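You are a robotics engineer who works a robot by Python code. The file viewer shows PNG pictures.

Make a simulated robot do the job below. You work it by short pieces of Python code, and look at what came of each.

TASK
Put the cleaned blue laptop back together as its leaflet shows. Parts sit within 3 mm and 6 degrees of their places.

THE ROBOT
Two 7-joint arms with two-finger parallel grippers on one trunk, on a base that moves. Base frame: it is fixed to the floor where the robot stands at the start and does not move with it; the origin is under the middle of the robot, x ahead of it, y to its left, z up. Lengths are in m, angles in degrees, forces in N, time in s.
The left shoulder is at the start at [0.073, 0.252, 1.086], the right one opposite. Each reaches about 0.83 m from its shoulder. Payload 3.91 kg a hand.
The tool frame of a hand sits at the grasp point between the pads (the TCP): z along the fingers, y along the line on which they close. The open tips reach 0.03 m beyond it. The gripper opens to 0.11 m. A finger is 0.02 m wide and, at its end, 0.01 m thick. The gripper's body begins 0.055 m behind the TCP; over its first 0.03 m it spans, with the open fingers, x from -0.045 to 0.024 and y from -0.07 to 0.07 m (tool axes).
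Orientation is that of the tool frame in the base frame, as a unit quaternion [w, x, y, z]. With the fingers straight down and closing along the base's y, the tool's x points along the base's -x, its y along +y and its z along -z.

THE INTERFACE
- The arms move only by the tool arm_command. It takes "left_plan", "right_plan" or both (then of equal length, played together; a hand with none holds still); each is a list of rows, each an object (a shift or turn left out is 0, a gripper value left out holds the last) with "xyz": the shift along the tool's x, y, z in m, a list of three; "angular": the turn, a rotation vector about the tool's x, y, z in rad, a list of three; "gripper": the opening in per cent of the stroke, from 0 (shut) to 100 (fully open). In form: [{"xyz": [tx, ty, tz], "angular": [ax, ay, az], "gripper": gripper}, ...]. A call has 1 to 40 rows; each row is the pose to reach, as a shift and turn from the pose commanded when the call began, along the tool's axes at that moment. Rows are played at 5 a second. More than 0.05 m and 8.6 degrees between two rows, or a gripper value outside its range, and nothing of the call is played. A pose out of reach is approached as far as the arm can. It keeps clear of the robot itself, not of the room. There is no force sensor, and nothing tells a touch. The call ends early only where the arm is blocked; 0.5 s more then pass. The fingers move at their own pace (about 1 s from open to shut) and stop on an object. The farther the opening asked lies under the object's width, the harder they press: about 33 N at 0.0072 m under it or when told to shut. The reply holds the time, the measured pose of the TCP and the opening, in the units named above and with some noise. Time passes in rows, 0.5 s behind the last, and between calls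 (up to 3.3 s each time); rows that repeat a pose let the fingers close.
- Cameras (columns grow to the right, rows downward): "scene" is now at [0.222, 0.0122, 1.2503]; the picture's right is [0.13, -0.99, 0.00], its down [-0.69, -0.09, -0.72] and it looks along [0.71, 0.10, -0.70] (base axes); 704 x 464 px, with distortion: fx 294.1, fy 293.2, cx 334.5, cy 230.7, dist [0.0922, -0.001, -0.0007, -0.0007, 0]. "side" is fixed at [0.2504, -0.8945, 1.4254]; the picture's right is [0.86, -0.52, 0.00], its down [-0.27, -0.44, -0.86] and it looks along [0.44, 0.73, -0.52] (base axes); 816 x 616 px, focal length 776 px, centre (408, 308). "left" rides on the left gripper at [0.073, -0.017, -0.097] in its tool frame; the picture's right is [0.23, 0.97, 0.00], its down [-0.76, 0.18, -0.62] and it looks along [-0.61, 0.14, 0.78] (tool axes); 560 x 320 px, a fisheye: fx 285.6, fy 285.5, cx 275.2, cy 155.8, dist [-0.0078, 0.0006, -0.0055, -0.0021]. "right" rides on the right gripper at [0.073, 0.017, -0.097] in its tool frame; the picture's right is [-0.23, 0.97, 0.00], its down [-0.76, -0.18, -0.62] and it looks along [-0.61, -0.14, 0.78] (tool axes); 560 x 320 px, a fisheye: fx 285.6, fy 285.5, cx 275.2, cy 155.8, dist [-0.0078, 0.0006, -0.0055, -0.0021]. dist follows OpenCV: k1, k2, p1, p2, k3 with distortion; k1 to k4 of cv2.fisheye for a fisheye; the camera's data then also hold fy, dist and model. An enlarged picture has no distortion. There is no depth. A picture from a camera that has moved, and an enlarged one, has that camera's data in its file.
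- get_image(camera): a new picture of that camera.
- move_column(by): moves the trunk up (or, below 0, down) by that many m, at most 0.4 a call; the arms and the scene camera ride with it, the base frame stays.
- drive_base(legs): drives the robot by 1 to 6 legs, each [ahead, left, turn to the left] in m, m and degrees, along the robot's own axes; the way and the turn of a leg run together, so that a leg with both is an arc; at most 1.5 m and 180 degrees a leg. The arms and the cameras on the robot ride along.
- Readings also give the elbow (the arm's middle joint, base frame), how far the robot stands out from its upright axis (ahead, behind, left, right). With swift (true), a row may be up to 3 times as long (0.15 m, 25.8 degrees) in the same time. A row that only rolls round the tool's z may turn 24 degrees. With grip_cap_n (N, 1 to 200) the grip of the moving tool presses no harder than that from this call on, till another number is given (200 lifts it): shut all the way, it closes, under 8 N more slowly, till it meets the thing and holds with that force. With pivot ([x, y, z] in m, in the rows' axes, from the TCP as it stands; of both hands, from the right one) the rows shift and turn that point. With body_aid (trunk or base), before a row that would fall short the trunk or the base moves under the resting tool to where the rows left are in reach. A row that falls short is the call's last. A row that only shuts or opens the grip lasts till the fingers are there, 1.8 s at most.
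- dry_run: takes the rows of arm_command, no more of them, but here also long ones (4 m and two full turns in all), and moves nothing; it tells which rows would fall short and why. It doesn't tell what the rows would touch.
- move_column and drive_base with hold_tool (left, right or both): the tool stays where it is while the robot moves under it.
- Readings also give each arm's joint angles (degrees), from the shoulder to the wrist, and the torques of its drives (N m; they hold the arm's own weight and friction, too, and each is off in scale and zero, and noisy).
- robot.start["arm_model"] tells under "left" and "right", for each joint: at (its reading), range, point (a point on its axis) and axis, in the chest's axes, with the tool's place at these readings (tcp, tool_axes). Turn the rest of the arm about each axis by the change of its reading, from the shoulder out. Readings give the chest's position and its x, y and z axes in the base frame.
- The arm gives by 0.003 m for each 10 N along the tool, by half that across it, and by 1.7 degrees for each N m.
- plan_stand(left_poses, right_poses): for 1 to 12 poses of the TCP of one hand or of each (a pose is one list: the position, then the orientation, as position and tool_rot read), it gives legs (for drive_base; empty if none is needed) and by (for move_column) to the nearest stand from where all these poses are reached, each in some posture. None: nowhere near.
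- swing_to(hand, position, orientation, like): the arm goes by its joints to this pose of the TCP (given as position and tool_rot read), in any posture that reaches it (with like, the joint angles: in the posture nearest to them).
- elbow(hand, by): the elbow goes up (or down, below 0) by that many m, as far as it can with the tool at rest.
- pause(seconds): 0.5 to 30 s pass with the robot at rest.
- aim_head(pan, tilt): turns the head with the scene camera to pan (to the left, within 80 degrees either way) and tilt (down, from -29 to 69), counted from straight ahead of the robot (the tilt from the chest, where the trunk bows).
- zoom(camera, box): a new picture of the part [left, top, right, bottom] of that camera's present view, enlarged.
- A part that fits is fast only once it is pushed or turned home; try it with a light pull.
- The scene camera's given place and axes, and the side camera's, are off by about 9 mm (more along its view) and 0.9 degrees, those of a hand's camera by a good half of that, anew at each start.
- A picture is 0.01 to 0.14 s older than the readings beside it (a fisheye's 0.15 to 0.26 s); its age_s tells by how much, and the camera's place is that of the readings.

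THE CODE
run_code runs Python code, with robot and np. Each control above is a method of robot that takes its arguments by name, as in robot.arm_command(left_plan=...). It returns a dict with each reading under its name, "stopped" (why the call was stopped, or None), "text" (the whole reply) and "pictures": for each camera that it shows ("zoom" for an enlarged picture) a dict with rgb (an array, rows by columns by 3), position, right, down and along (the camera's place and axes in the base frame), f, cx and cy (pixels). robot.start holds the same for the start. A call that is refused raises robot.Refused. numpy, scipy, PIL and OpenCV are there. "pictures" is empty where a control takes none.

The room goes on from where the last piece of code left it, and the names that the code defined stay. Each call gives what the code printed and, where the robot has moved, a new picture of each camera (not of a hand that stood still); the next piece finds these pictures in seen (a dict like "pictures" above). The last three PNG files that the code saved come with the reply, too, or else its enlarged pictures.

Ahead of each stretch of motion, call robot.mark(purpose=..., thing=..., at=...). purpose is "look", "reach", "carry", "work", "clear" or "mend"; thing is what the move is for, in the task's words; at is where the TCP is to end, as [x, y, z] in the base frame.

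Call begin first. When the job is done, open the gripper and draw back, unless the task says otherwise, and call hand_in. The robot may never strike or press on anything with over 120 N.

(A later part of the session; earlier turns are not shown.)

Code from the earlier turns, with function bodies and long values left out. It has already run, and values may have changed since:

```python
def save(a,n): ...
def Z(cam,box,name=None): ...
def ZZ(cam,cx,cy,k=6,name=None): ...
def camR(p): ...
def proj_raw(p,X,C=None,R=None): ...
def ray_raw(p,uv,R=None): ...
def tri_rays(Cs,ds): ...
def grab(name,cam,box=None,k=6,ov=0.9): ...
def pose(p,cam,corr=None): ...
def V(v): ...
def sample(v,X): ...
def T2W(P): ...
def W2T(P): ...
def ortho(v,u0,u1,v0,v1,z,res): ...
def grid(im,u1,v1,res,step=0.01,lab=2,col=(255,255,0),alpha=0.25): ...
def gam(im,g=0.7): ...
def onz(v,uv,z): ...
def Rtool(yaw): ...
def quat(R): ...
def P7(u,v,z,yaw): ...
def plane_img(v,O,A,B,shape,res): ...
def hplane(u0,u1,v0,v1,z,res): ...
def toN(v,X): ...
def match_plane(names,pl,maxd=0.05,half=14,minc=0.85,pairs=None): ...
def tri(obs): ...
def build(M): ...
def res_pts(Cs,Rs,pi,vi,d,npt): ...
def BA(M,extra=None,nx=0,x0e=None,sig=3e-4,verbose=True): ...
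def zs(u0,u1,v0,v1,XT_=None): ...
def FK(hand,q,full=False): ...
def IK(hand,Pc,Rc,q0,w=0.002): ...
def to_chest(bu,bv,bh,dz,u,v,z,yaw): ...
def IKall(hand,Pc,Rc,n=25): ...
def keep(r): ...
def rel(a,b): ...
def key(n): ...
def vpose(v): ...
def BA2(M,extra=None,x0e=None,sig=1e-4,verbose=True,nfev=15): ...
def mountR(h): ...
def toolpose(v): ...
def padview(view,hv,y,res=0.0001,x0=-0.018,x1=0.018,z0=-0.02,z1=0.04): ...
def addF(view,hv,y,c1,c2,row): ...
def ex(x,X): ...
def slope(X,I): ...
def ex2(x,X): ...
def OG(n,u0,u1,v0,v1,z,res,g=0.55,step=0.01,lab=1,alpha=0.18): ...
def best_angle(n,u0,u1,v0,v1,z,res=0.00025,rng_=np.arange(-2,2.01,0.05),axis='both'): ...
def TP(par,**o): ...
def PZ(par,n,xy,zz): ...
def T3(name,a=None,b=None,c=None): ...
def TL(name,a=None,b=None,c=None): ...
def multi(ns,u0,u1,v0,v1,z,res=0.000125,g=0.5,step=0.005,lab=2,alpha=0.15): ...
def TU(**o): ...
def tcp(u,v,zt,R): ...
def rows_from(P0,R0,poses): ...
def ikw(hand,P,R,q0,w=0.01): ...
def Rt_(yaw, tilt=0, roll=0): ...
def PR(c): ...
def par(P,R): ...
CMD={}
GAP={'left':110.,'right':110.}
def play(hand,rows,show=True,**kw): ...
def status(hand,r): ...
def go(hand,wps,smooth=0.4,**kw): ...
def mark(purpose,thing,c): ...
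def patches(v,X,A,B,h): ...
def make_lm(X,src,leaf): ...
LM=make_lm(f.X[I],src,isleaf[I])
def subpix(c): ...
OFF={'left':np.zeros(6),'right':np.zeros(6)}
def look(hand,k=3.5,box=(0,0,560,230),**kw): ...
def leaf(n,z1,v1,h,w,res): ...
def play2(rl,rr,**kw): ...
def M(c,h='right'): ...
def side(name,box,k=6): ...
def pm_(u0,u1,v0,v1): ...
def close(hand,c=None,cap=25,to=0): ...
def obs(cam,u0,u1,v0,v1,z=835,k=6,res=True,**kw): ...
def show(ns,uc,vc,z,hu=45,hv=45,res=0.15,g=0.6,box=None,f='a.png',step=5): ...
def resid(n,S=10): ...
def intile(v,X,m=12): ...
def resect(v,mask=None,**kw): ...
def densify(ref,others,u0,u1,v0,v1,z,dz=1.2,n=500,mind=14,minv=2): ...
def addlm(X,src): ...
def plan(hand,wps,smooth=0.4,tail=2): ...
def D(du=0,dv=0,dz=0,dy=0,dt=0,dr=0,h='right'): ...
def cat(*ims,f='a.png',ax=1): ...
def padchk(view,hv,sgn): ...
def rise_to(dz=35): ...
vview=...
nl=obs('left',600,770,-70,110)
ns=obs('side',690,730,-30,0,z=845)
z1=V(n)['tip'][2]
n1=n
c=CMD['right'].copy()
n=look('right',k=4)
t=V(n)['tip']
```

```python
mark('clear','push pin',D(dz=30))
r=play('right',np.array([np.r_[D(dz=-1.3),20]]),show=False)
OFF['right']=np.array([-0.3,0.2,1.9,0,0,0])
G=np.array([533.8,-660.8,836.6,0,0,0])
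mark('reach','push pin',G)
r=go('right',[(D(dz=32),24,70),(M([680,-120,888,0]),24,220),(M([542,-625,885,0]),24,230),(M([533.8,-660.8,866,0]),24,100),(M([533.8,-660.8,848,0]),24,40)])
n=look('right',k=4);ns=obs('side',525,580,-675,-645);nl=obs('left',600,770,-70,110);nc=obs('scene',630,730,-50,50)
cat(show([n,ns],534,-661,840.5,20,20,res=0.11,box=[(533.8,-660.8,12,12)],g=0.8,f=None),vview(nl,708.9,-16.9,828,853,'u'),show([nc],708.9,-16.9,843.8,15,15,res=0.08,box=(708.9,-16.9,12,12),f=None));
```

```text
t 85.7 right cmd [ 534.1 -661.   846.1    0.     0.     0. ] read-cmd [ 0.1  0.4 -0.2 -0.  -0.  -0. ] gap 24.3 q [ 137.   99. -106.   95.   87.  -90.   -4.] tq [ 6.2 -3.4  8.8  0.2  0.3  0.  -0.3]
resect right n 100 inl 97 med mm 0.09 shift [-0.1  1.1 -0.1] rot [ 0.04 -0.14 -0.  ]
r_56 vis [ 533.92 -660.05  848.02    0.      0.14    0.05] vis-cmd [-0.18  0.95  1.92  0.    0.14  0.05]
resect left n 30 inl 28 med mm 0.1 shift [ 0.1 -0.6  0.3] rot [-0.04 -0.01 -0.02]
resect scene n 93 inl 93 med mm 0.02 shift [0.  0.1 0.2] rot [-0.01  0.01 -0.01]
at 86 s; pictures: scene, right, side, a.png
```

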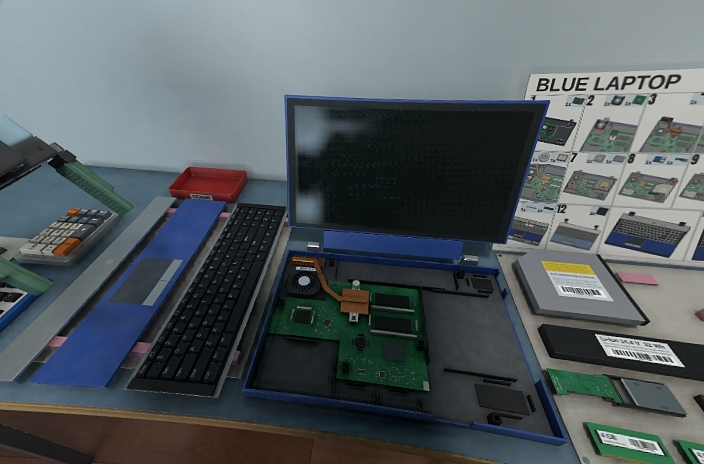

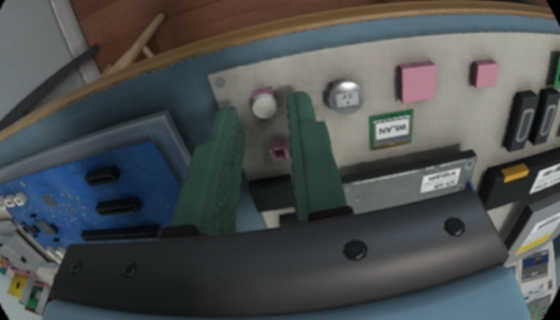

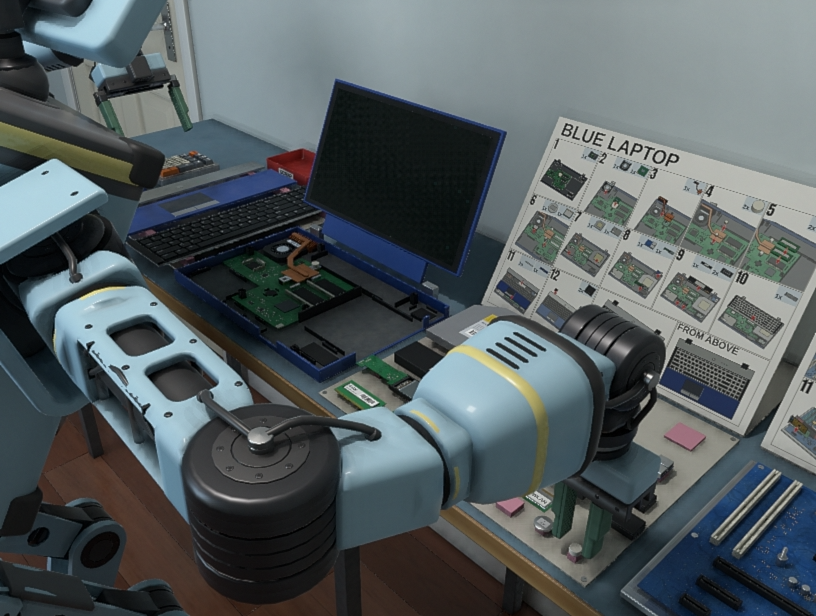

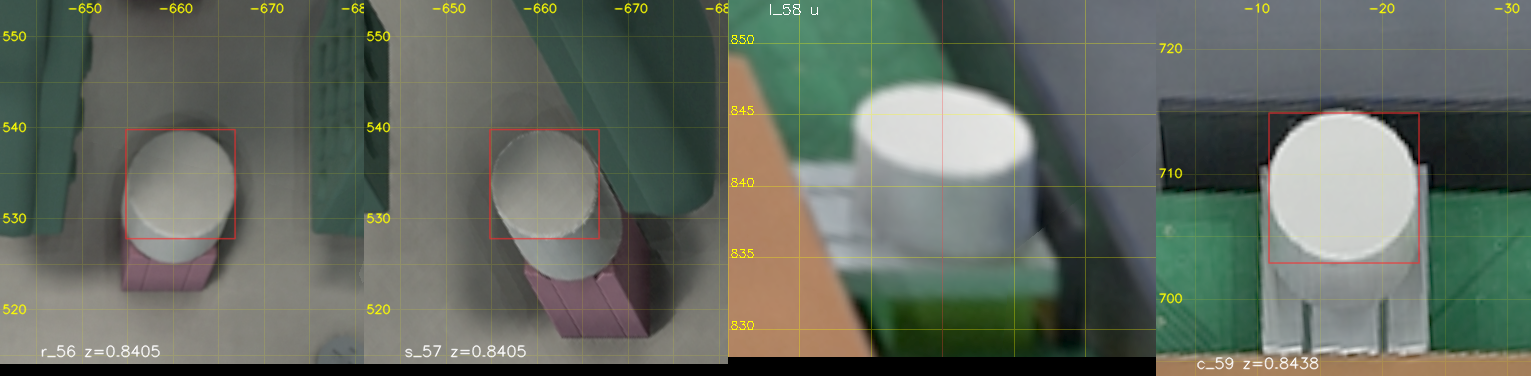

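```python
OFF['right'][3:]=0
r=go('right',[(M(G),22,30)],tail=1)
g=close('right',cap=200)
LM['on']&=~pm_(520,545,-670,-650)
if 8<g<14:
    mark('carry','push pin',[646.7,-16.9,839.5,0])
    OFF['right']=np.array([-0.3,0.8,2.3,0,0,0])
    r=go('right',[(D(dz=16),None,35),(M([545,-620,885,0]),None,120),(M([640,-55,885,0]),None,230),(M([646.7,-16.9,868,0]),None,90),(M([646.7,-16.9,852,0]),None,40)])
    n=look('right',k=4);nl=obs('left',600,770,-70,110);t=V(n)['tip']
    cat(vview(nl,646.7,-16.9,830,860,'u'),show([n],646.7,-16.9,t[2]+4.2,15,15,res=0.07,box=(646.7,-16.9,12,12),f=None));
```

```text
t 87.0 right cmd [ 534.  -661.7  834.7    0.     0.     0. ] read-cmd [ 1.3  0.4 -0.2 -0.  -0.1 -0. ] gap 22.0 q [ 136.   99. -108.   95.   87.  -87.   -4.] tq [ 5.7 -3.8  8.7 -0.2  0.2  0.2 -0.4]
t 87.6 right cmd [ 534.  -661.7  834.7    0.     0.     0. ] read-cmd [ 1.2  0.5 -0.2 -0.  -0.  -0. ] gap 10.7 q [ 136.   99. -108.   95.   87.  -87.   -4.] tq [ 6.1 -3.4  8.6  0.   0.2  0.1 -0.4]
t 92.9 right cmd [647.  -17.7 849.7   0.    0.    0. ] read-cmd [-0.3 -0.  -0.9 -0.  -0.  -0. ] gap 10.2 q [ 129.   11. -103.   97.   97.  -78.   84.] tq [20.9  1.5  8.5 -1.3  0.2  0.2 -0.4]
resect right n 182 inl 179 med mm 0.05 shift [-0.3  0.3  0.5] rot [-0.01 -0.11  0.03]
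r_60 vis [646.16 -16.69 851.81  -0.     0.11   0.01] vis-cmd [-0.84  1.01  2.11 -0.    0.11  0.01]
resect left n 25 inl 22 med mm 0.11 shift [ 0.2 -0.4  0.3] rot [-0.05 -0.03 -0.03]
at 93 s; pictures: scene, right, side, a.png
```

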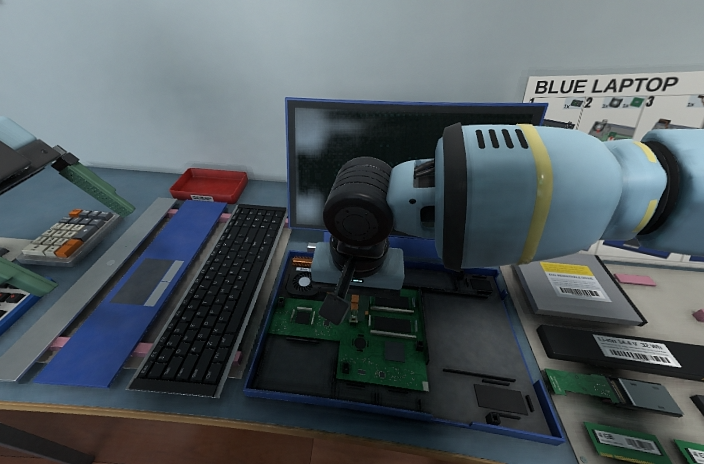

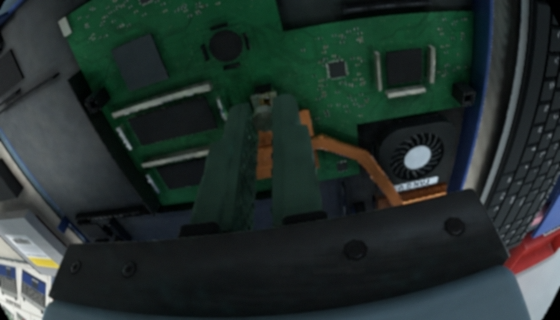

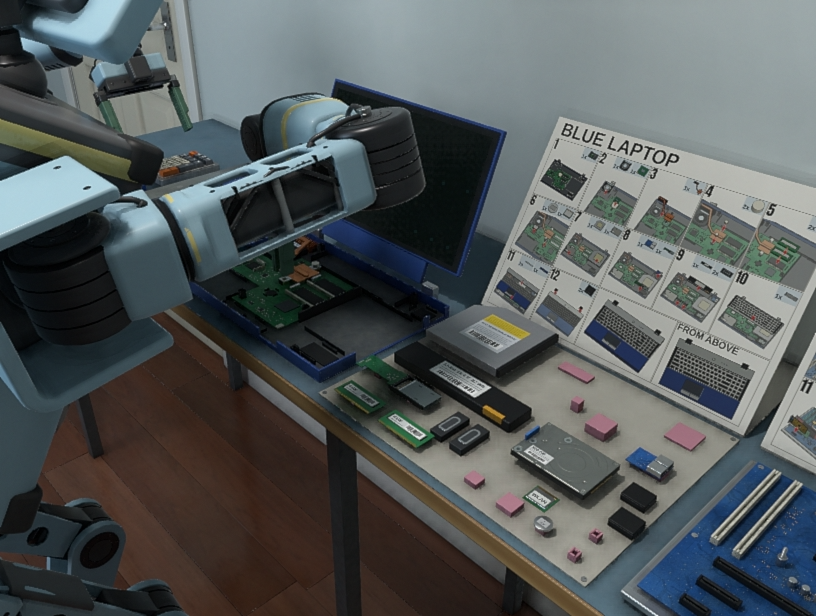

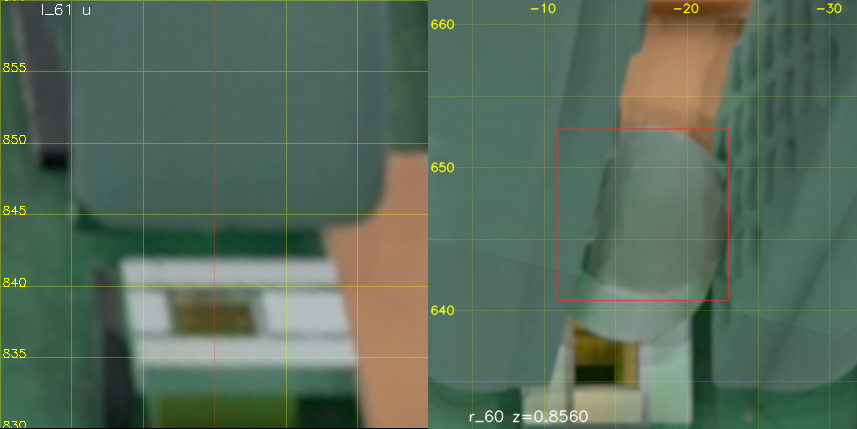

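```python
mark('work','push pin',[646.7,-16.9,839.2,0])
r=go('right',[(D(0.2,-0.15,-5),None,20),(D(0.6,-0.3,-20.3),None,11)],tail=1)
n=look('right',k=4);z1=V(n)['tip'][2];n1=n
if z1<840.5:
    c=CMD['right'].copy();c[2]=z1-2.2+1.5;c[0]-=0.4
    r=go('right',[(c,None,20)],tail=1)
    n=look('right',k=4)
a=show([n1,n],646.7,-16.9,843.9,15,15,res=0.09,box=(646.7,-16.9,12,12),f=None)
b=show(['scene1','left1','side0'],668,-77,833,48,42,res=0.14,f=None,g=0.7)
cat(a,b,ax=0);
```

```text
t 95.6 right cmd [647.6 -18.  829.4   0.    0.    0. ] read-cmd [ 0.7  0.6  6.9 -0.   0.1 -0.2] gap 10.6 q [ 128.   11. -104.   97.   96.  -77.   84.] tq [14.3  1.4  2.6 -0.9  0.   0.2 -0.4]
resect right n 146 inl 142 med mm 0.04 shift [-0.2  1.8  0.5] rot [-0.02 -0.08 -0.02]
r_62 vis [646.83 -16.6  838.62   0.01   0.24  -0.18] vis-cmd [-0.77  1.4   9.22  0.01  0.24 -0.18]
t 97.1 right cmd [647.2 -18.  837.9   0.    0.    0. ] read-cmd [ 1.1  0.6 -1.6 -0.   0.1  0. ] gap 10.6 q [ 129.   11. -105.   97.   96.  -76.   84.] tq [21.4  1.5  8.9 -0.2  1.  -0.2 -0.3]
resect right n 147 inl 143 med mm 0.04 shift [-0.9  1.3  1.4] rot [ 0.05 -0.15 -0.04]
r_63 vis [646.82 -16.6  838.63  -0.03   0.22  -0.04] vis-cmd [-0.38  1.4   0.72 -0.03  0.22 -0.04]
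at 97 s; pictures: scene, right, side, a.png
```

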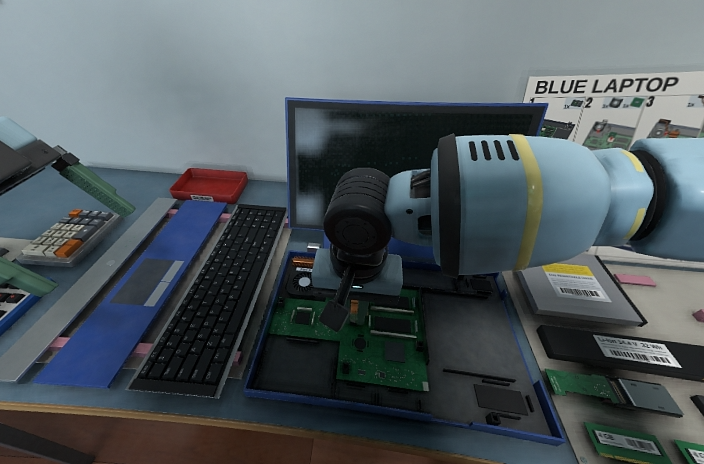

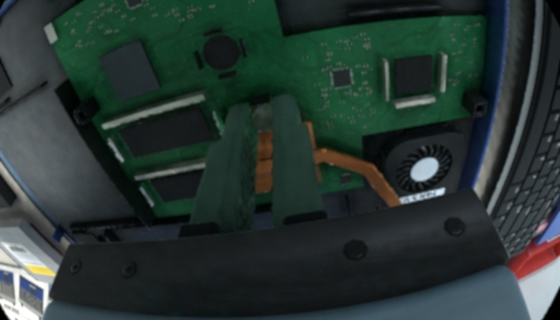

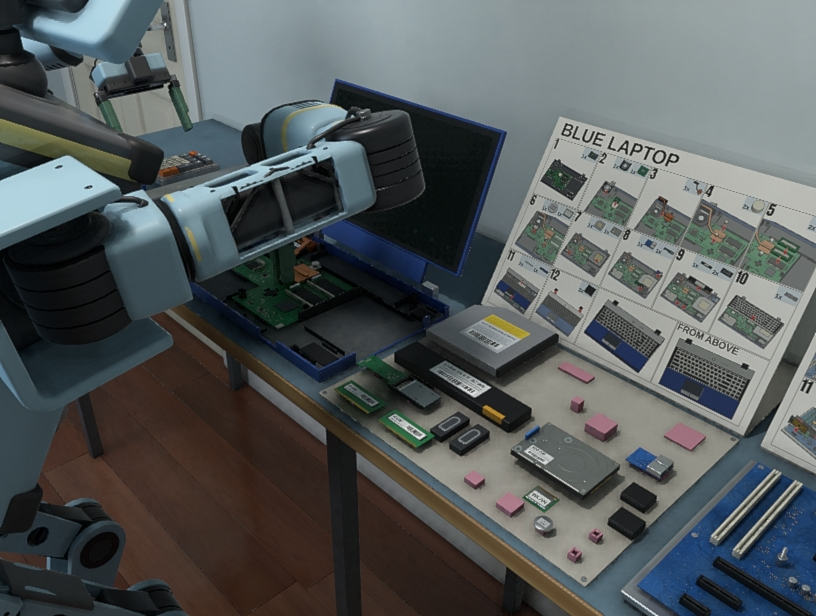

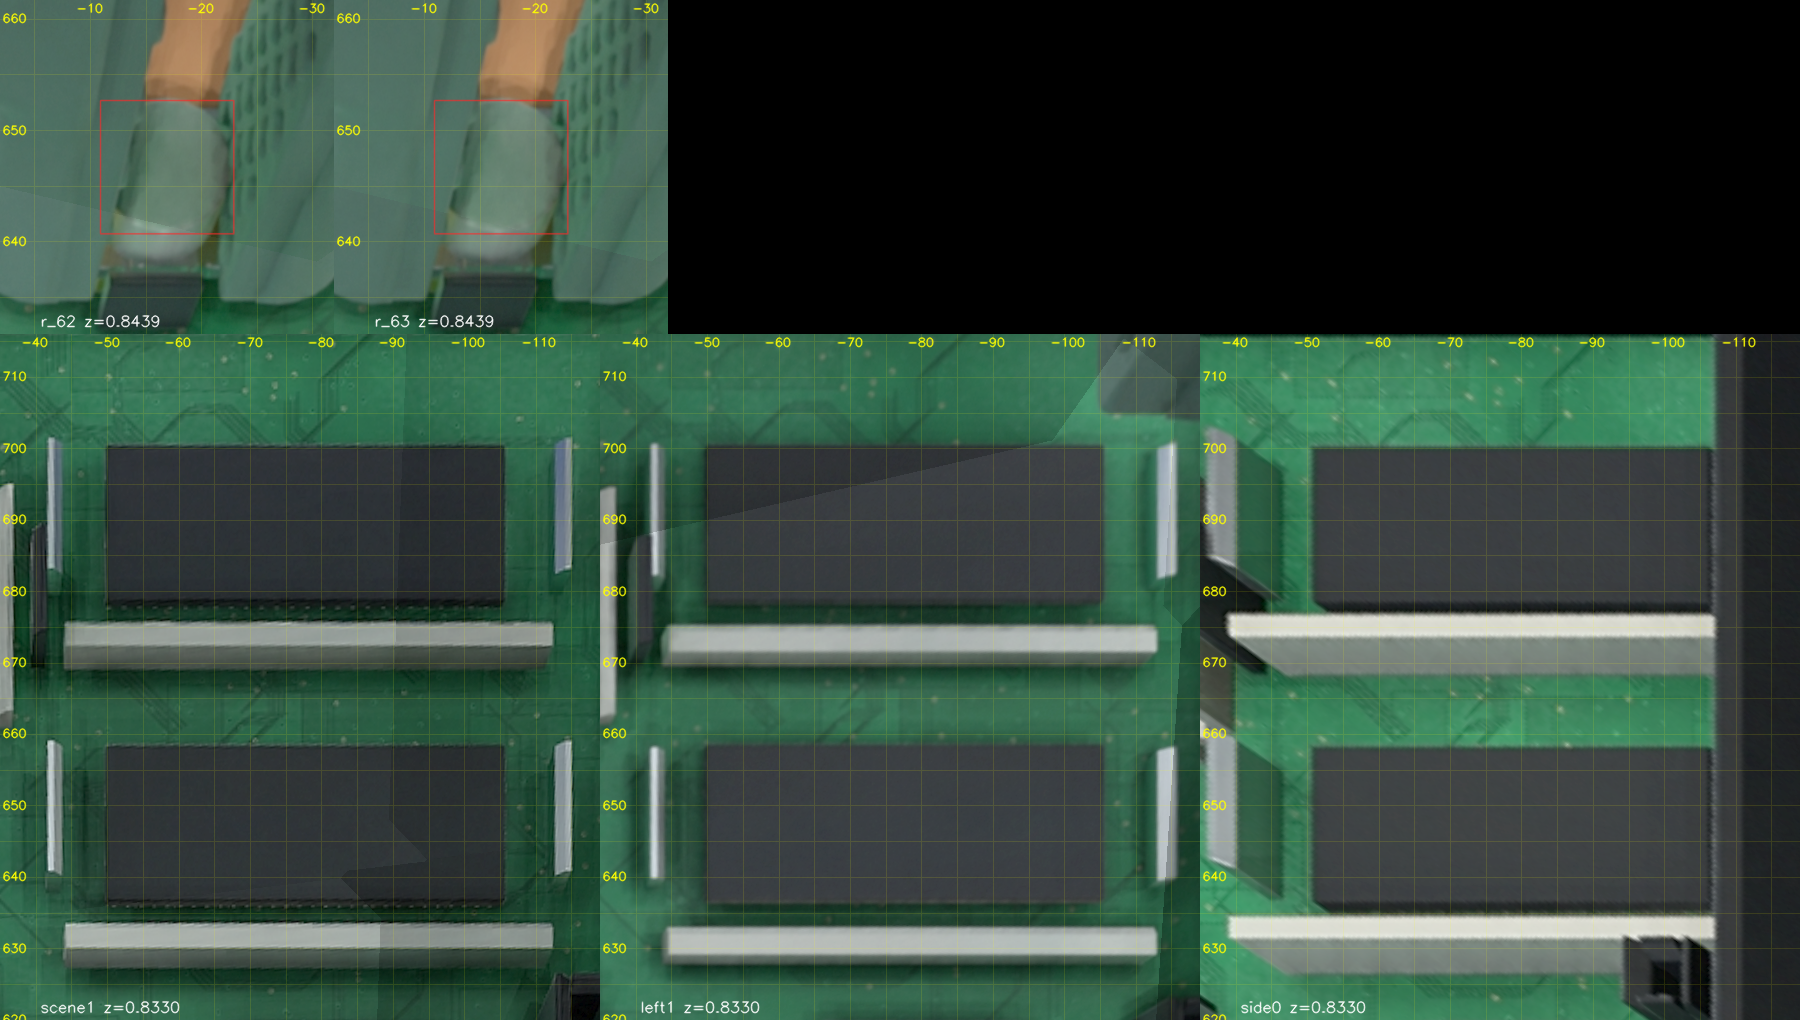

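```python
mark('clear','push pin',D(dz=30))
r=play('right',np.array([np.r_[D(dz=-1.0),20]]),show=False)
OFF['right']=np.array([-0.5,0.3,2.2,0,0,0])
G=np.array([539.8,-411.1,833.6,90,0,0])
mark('reach','memory module',G)
r=go('right',[(D(dz=30),24,70),(M([620,-120,885,30]),32,200),(M([545,-390,880,86]),40,220),(M([539.8,-411.1,864,90]),40,100),(M([539.8,-411.1,845,90]),40,40)])
n=look('right',k=4);nl=obs('left',600,770,-70,110);nc=obs('scene',600,700,-50,50)
cat(show([n],540,-411,835.1,28,42,res=0.13,box=[(539.8,-411.1,30,67.8)],g=0.8,f=None),vview(nl,646.7,-16.9,828,853,'u'),show([nc],646.7,-16.9,843.9,15,15,res=0.08,box=(646.7,-16.9,12,12),f=None));
```

```text
t 102.0 right cmd [ 540.3 -411.4  842.8   90.     0.     0. ] read-cmd [-0.1  0.  -0.3 -0.2  0.1  0.3] gap 39.0 q [ 131.   87. -105.  132.   87.  -86.  -45.] tq [ 9.2 -0.6  7.4  0.2  0.2  0.1 -0.3]
resect right n 243 inl 242 med mm 0.05 shift [ 0.9 -0.7  0.8] rot [ 0.09  0.05 -0.07]
r_64 vis [ 539.43 -411.67  844.45   89.84    0.18    0.16] vis-cmd [-0.87 -0.27  1.65 -0.16  0.18  0.16]
resect left n 33 inl 30 med mm 0.12 shift [ 0.5 -0.8  0.4] rot [-0.01 -0.   -0.06]
resect scene n 106 inl 106 med mm 0.01 shift [0.  0.  0.1] rot [-0.    0.01  0.  ]
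at 102 s; pictures: scene, right, side, a.png
```

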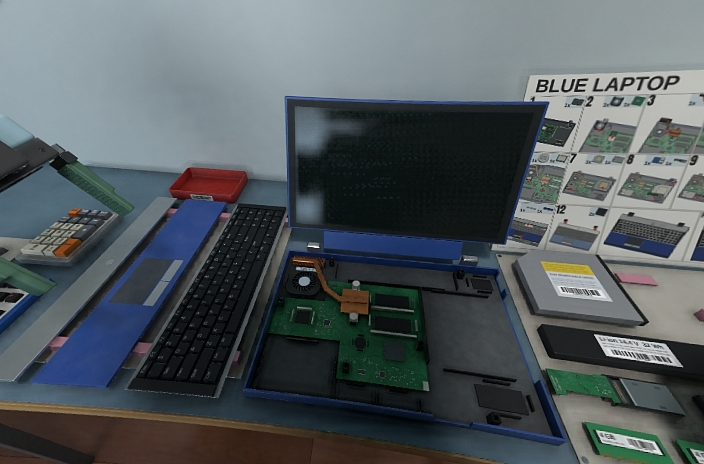

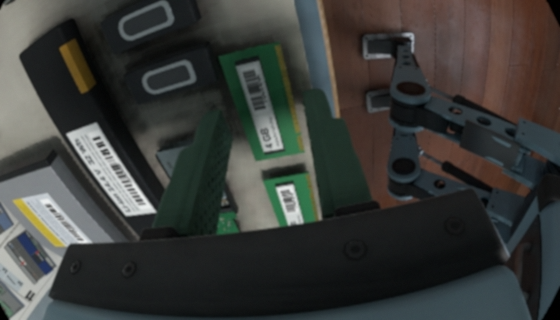

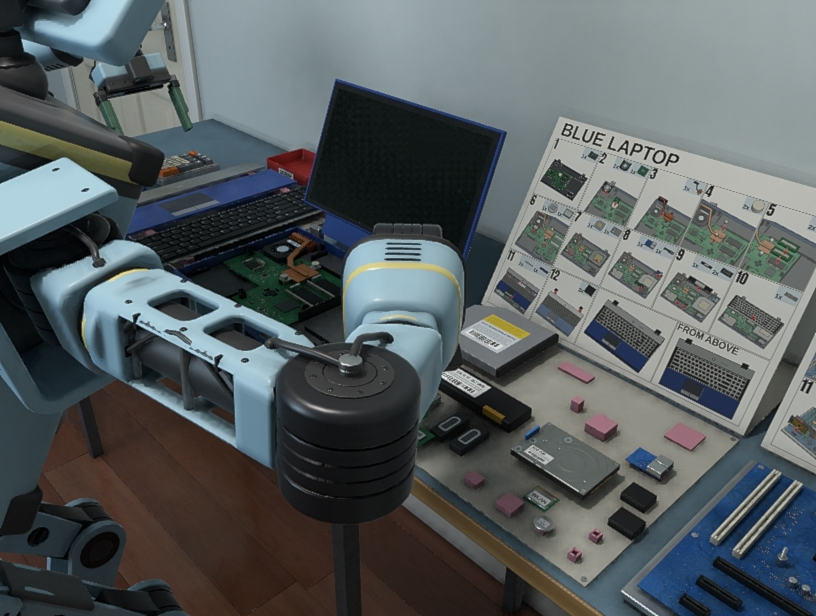

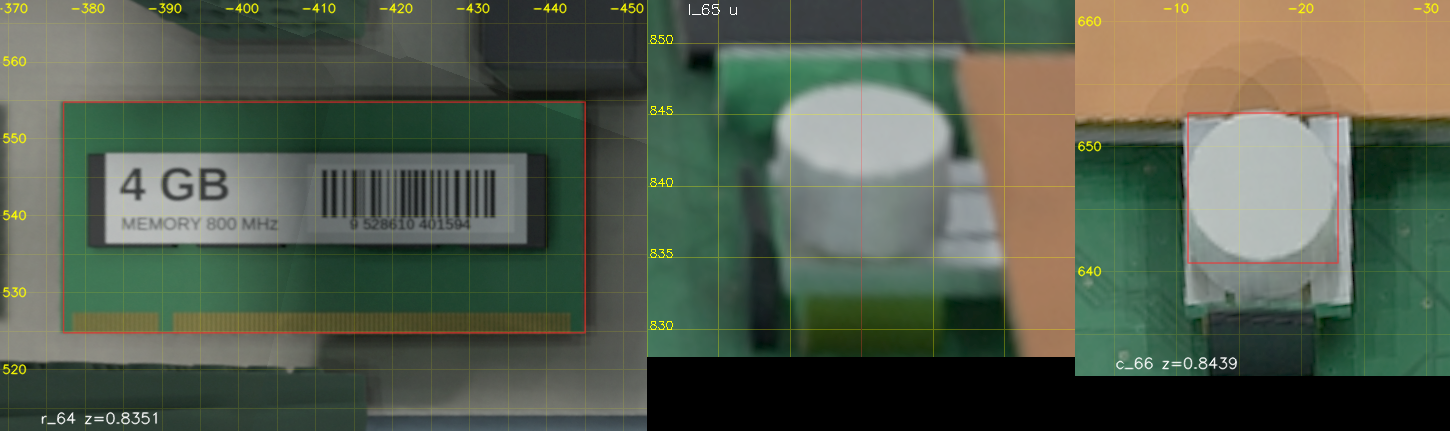

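```python
OFF['right'][3:]*=0.5
G[2]=833.3
r=go('right',[(M(G),38,30)],tail=1)
g=close('right',cap=15)
LM['on']&=~pm_(520,558,-448,-374)
if 26<g<32:
    mark('carry','memory module',[689.7,-77.9,837,90])
    OFF['right']=np.array([-0.4,0.3,2.1,0,0,0])
    r=go('right',[(D(dz=28),None,60),(M([565,-365,880,90]),None,160),(M([680,-100,878,90]),None,220),(M([689.7,-77.9,862,90]),None,90),(M([689.7,-77.9,845,90]),None,40)])
    n=look('right',k=4);nl=obs('left',600,730,-110,100);nc=obs('scene',590,720,-120,-20)
    t=V(n)['tip'];show([n,nl,nc],689.7,-77.9,t[2]+2.2,24,40,res=0.13,box=(689.7,-77.9,30,67.8));
```

```text
t 103.3 right cmd [ 540.7 -410.8  831.6   90.1   -0.1   -0.1] read-cmd [ 0.4  0.2 -0.4 -0.3  0.1  0.3] gap 39.0 q [ 129.   86. -106.  132.   85.  -84.  -45.] tq [ 8.7 -0.1  7.4  0.   0.3  0.1 -0.4]
t 104.4 right cmd [ 540.7 -410.8  831.6   90.1   -0.1   -0.1] read-cmd [ 0.1  0.1 -0.3 -0.3  0.1 -0.1] gap 29.3 q [ 129.   86. -106.  132.   86.  -84.  -45.] tq [ 8.5 -1.3  7.3 -0.1  0.3  0.  -0.4]
t 108.4 right cmd [690.1 -78.2 842.9  90.    0.    0. ] read-cmd [ 0.1 -0.8  0.1 -0.2  0.  -0.2] gap 29.2 q [ 127.   19. -102.   95.   96.  -79.  -16.] tq [21.8  1.1  8.5 -1.1  0.2  0.2 -0.3]
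resect right n 24 inl 22 med mm 0.05 shift [0.2 1.1 2.1] rot [ 0.06 -0.08 -0.02]
r_67 vis [689.63 -78.05 845.84  89.89   0.1   -0.2 ] vis-cmd [-0.47  0.15  2.94 -0.11  0.1  -0.2 ]
resect left n 25 inl 22 med mm 0.13 shift [ 0.4 -1.  -0.4] rot [-0.1   0.   -0.05]
resect scene n 61 inl 60 med mm 0.02 shift [-0.1  0.   0.1] rot [-0.    0.   -0.01]
at 108 s; pictures: scene, right, side, a.png
```

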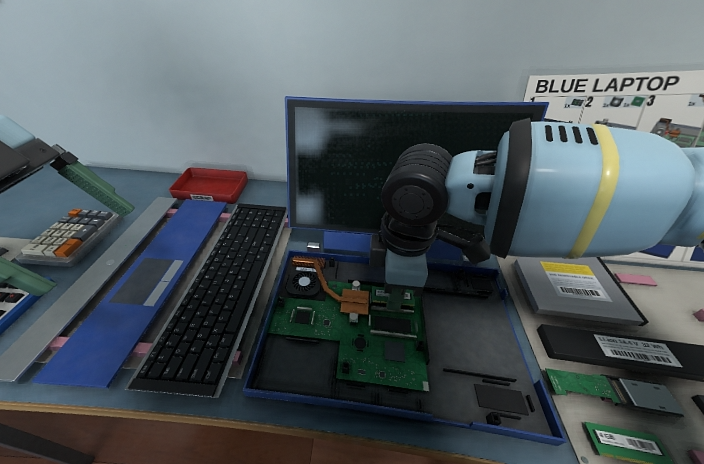

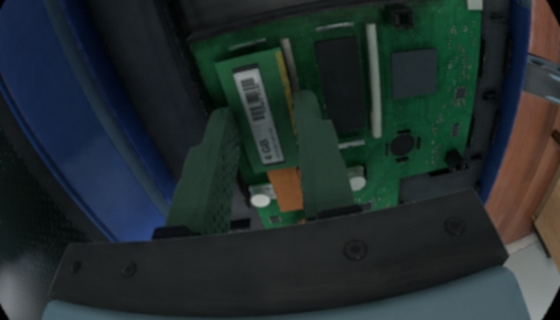

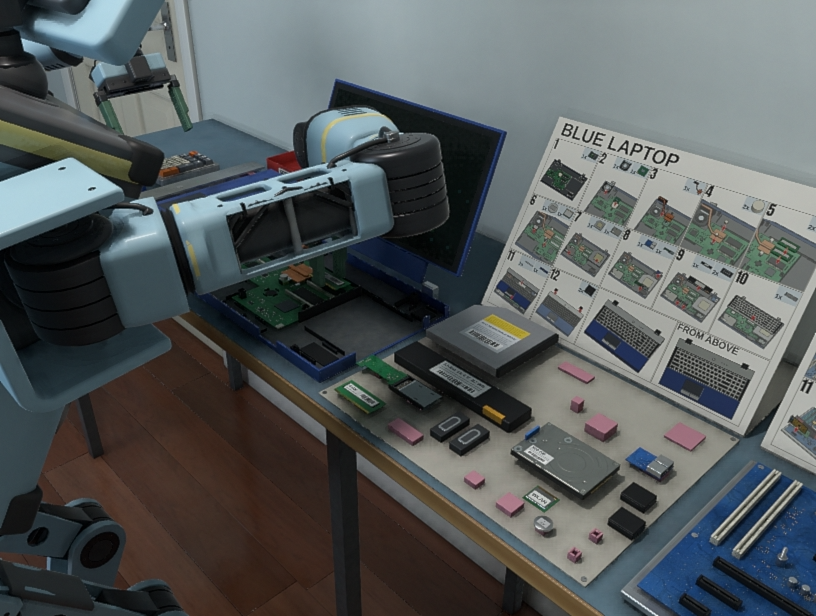

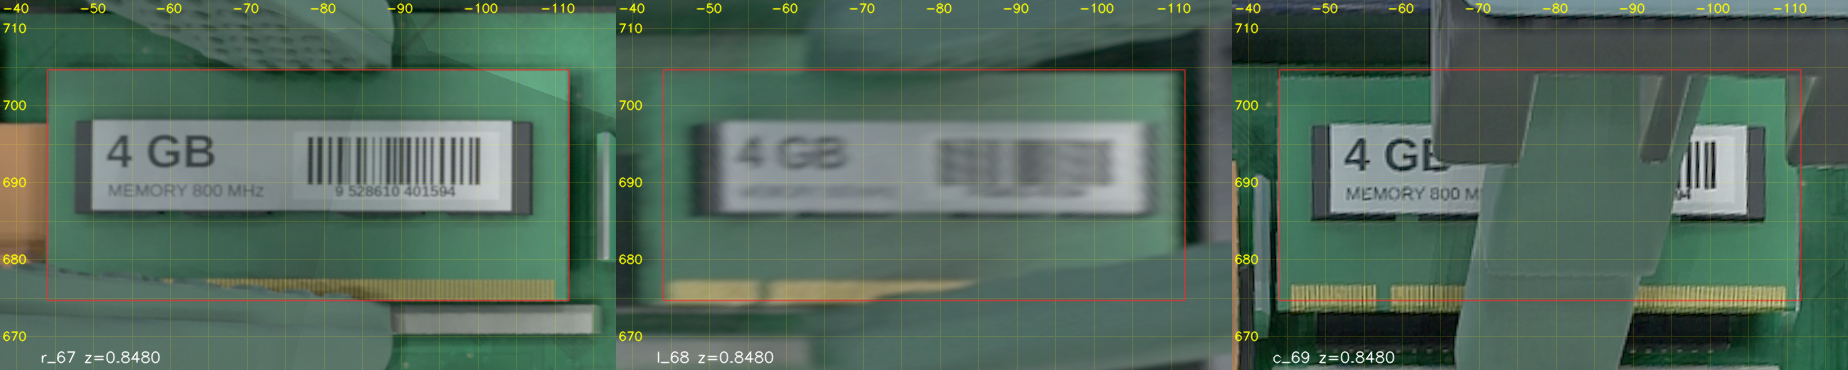

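```python
def press(c,ztop,over=6,gap=3,h='right',lift=3.5,gap0=None):
    # c: map pose (u,v,_,yaw..); rises a little, shuts the fingers, presses 'over' mm past ztop
    a=M(list(c[:2])+[ztop+lift+1]+list(c[3:]),h);b=a.copy();b[2]-=lift+1+over-0.4
    up=CMD[h].copy();up[2]=max(up[2]+0.5,a[2])
    return [(up,None,25),(a,gap,max(1.0,np.linalg.norm(a[:3]-up[:3]))/0.6 if np.linalg.norm(a[:3]-up[:3])>1 else max(np.linalg.norm(a[:3]-up[:3]),0.01)/0.6),(b,gap,14)]
r=go('right',[(D(0.3,0,-8.3,0.1),None,20)],tail=1)
mark('clear','memory module',D(dz=5))
r=play('right',np.array([np.r_[CMD['right'],36]]),show=False)
nl=obs('left',600,730,-110,100);nc=obs('scene',590,720,-120,-20)
show([nl,nc],689.7,-77.9,835.2,24,40,res=0.13,box=(689.7,-77.9,30,67.8));
```

```text
t 109.9 right cmd [690.4 -78.2 834.6  90.1   0.    0. ] read-cmd [ 0.4 -0.2  0.1 -0.3  0.  -0.2] gap 29.2 q [ 126.   19. -103.   94.   95.  -79.  -16.] tq [22.2  1.3  8.8 -0.8  0.2  0.1 -0.3]
resect left n 23 inl 20 med mm 0.12 shift [ 0.1 -1.2 -0.5] rot [-0.1   0.01 -0.02]
resect scene n 57 inl 57 med mm 0.01 shift [-0.1  0.1  0.1] rot [-0.01 -0.01 -0.  ]
at 111 s; pictures: scene, right, side, a.png
```

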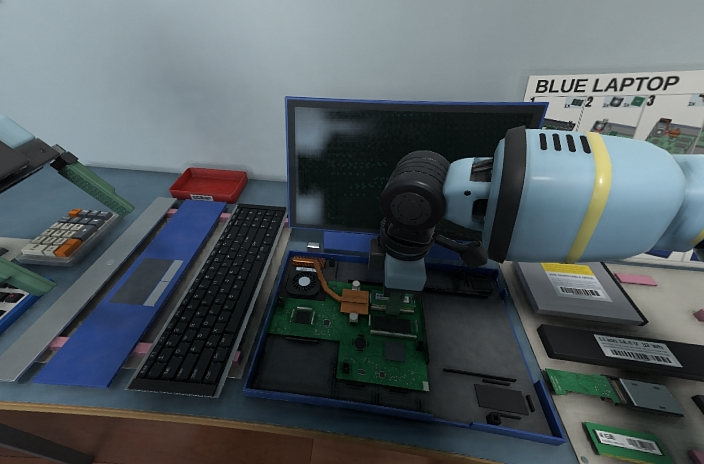

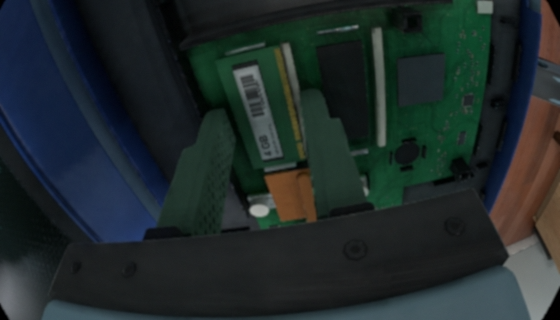

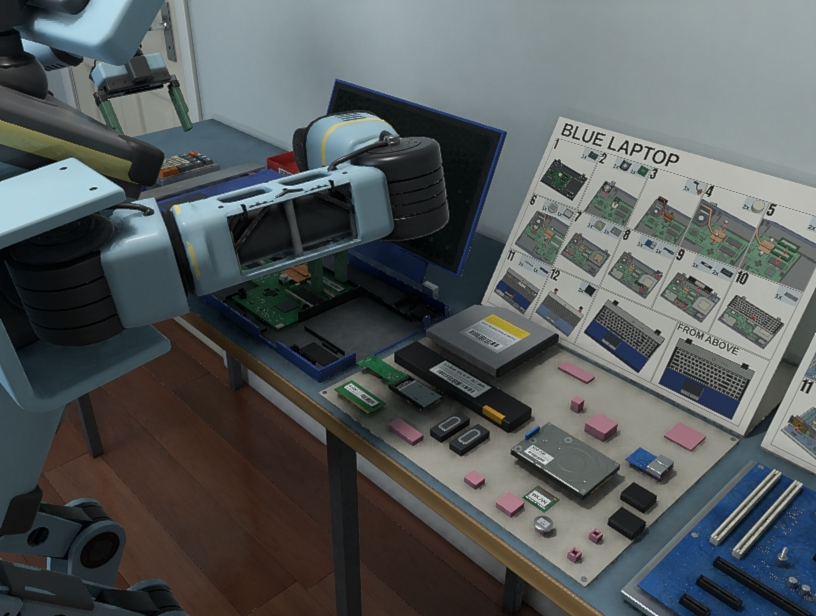

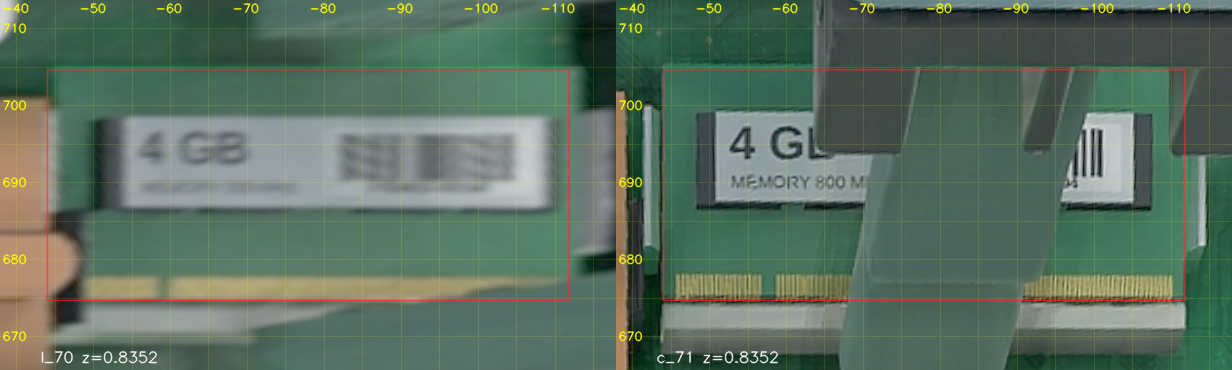

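```python
OFF['right']=np.array([-0.4,0.2,2.3,0,0,0])
mark('work','memory module',[691,-77.9,836.5,90])
def press(c,ztop,over=6,gap=2,h='right',clear=3.0,**kw):
    a=M(list(c[:2])+[ztop+clear]+list(c[3:]),h);b=a.copy();b[2]-=clear+over-0.4
    up=CMD[h].copy();up[2]=max(up[2],a[2]);w=[]
    if up[2]>CMD[h][2]+0.1: w.append((up,None,25))
    T=max(0.25+abs(GAP[h]-gap)/110,np.linalg.norm(a[:3]-up[:3])/120);a[2]-=0.01
    w+=[(a,gap,max(np.linalg.norm(a[:3]-up[:3]),0.01)/T),(b,gap,14)]
    return go(h,w,tail=1,grip_cap_n=200,**kw)
r=press([691,-77.9,0,90],837.2)
n=look('right',k=4);nl=obs('left',600,730,-110,100)
a=show([n,nl],689.7,-77.9,835.2,24,40,res=0.14,box=(689.7,-77.9,30,67.8),f=None)
OFF['right']=np.array([-0.8,-0.2,1.8,0,0,0])
G=np.array([539.7,-327.0,833.3,90,0,0])
mark('reach','memory module',G)
r=go('right',[(M([689,-80,868,90]),12,80),(M([560,-295,875,90]),39,200),(M([539.7,-327,862,90]),39,100),(M([539.7,-327,845,90]),39,40)])
n=look('right',k=4);nl=obs('left',600,730,-110,100);nc=obs('scene',590,720,-120,-20)
cat(a,show([nl,nc],689.7,-77.9,835.2,24,40,res=0.14,box=(689.7,-77.9,30,67.8),f=None),show([n],539.7,-327,835.1,24,40,res=0.14,box=(539.7,-327,30,67.8),f=None),ax=0);
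```

```text
t 113.3 right cmd [691.4 -78.1 829.3  90.    0.    0. ] read-cmd [-0.4  0.6  5.3 -0.2  0.1  0.1] gap 0.0 q [ 126.   19. -103.   94.   94.  -79.  -16.] tq [17.2  0.7  5.1 -0.8  0.1  0.6 -0.4]
resect right n 21 inl 19 med mm 0.04 shift [-0.1 -0.  -0.2] rot [ 0.05  0.01 -0.04]
r_72 vis [690.91 -77.76 836.11  89.85   0.13   0.1 ] vis-cmd [-0.49  0.34  6.81 -0.15  0.13  0.1 ]
resect left n 25 inl 24 med mm 0.12 shift [-0.3 -2.   0.9] rot [-0.06 -0.03 -0.07]
t 116.8 right cmd [ 540.5 -326.8  843.2   90.     0.     0. ] read-cmd [ 0.6  1.   0.5 -0.   0.1 -0.1] gap 39.3 q [ 134.   73. -109.  137.   88.  -82.  -27.] tq [11.6 -0.7  7.  -0.1  0.2  0.1 -0.3]
resect right n 153 inl 153 med mm 0.06 shift [ 0.5 -0.3  0.7] rot [ 0.1  -0.03  0.03]
r_74 vis [ 539.93 -326.54  845.08   89.89    0.16   -0.09] vis-cmd [-0.57  0.26  1.88 -0.11  0.16 -0.09]
resect left n 25 inl 24 med mm 0.1 shift [ 0.9 -1.5  1.1] rot [-0.09 -0.04 -0.04]
resect scene n 68 inl 68 med mm 0.02 shift [0.1 0.  0.1] rot [ 0.01  0.02 -0.  ]
at 117 s; pictures: scene, right, side, a.png
```

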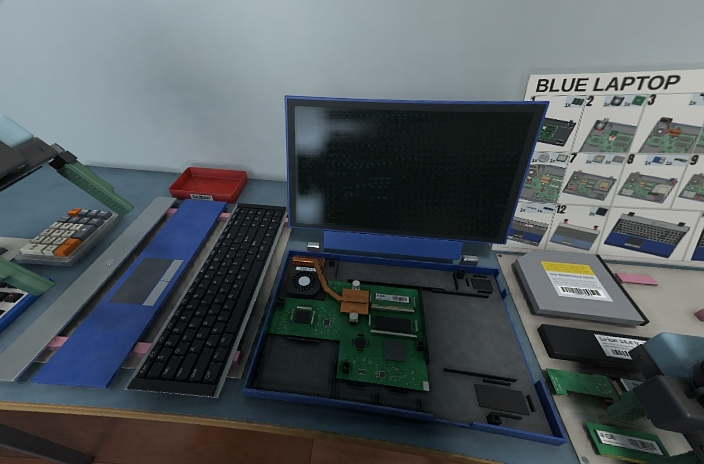

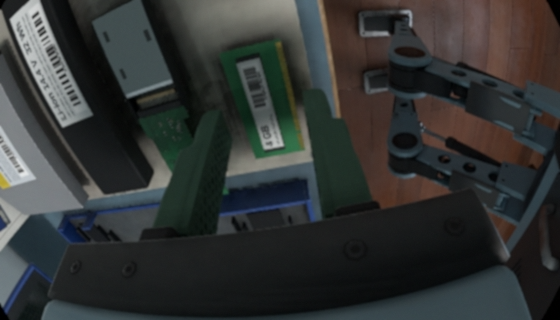

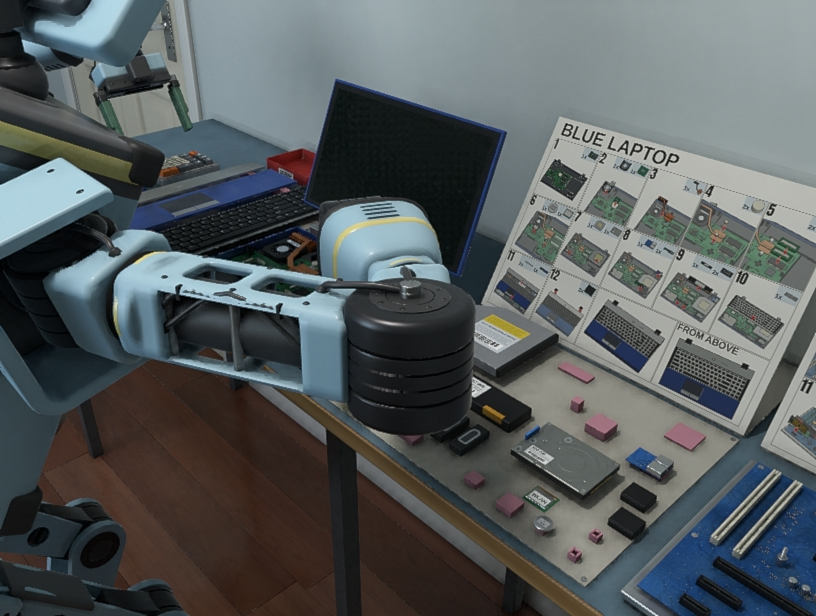

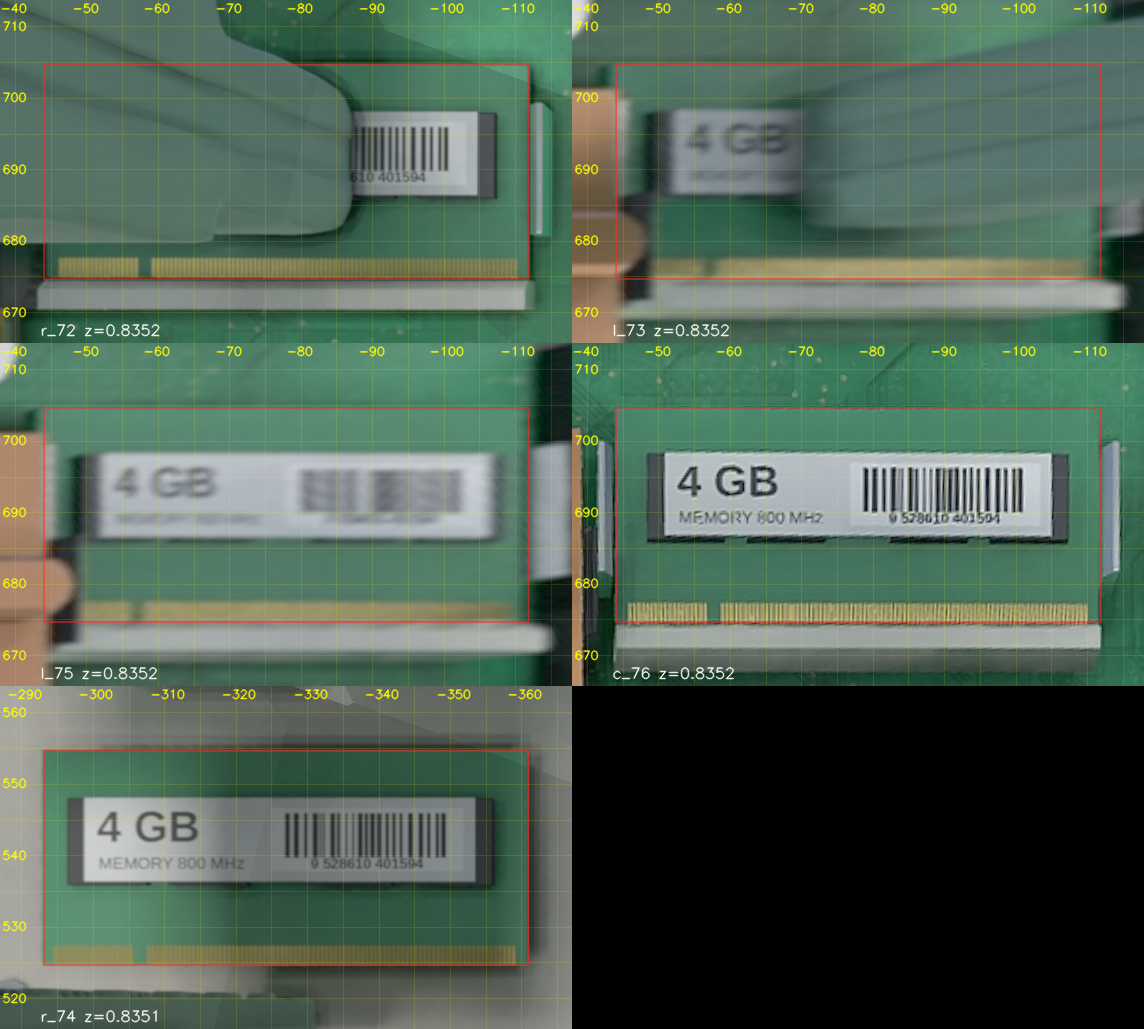

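```python
OFF['right'][3:]*=0.5
r=go('right',[(M(G),38,30)],tail=1)
g=close('right',cap=15)
LM['on']&=~pm_(520,558,-364,-290)
if 26<g<32:
    mark('carry','memory module',[647.7,-77.9,837,90])
    OFF['right']=np.array([-0.5,0.2,2.4,-0.1,0,0])
    r=go('right',[(D(dz=28),None,60),(M([558,-290,878,90]),None,160),(M([640,-100,876,90]),None,220),(M([647.7,-77.9,862,90]),None,90),(M([647.7,-77.9,845,90]),None,40)])
    n=look('right',k=4);nl=obs('left',600,730,-110,100);nc=obs('scene',570,700,-120,-20)
    t=V(n)['tip'];show([n,nl,nc],647.7,-77.9,t[2]+1.8,24,40,res=0.14,box=(647.7,-77.9,30,67.8));
```

```text
t 118.1 right cmd [ 540.3 -327.3  831.4   90.1   -0.1    0. ] read-cmd [ 1.9 -1.  -0.5 -0.1  0.1 -0.2] gap 38.3 q [ 132.   72. -110.  137.   86.  -81.  -26.] tq [11.1 -1.2  6.5  0.2  0.2  0.1 -0.4]
t 119.2 right cmd [ 540.3 -327.3  831.4   90.1   -0.1    0. ] read-cmd [ 1.9 -1.  -0.5 -0.1  0.1 -0.2] gap 29.2 q [ 132.   72. -110.  137.   86.  -81.  -26.] tq [11.5 -0.6  6.8  0.   0.2  0.1 -0.4]
t 123.0 right cmd [648.2 -78.1 842.6  90.1   0.    0. ] read-cmd [ 0.3  0.6  0.1 -0.2  0.  -0.2] gap 29.1 q [ 128.   21. -103.  104.   94.  -79.   -9.] tq [20.6  1.7  8.4 -0.7  0.2  0.1 -0.4]
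resect right n 45 inl 44 med mm 0.03 shift [0.6 1.2 0.3] rot [ 0.06  0.   -0.01]
r_77 vis [647.7  -76.85 843.75  89.88   0.09  -0.07] vis-cmd [-0.5   1.25  1.15 -0.22  0.09 -0.07]
resect left n 22 inl 19 med mm 0.13 shift [ 1.  -1.3  0.8] rot [-0.13 -0.06 -0.07]
resect scene n 72 inl 72 med mm 0.01 shift [-0.1  0.1  0.1] rot [-0.01  0.01 -0.01]
at 123 s; pictures: scene, right, side, a.png
```

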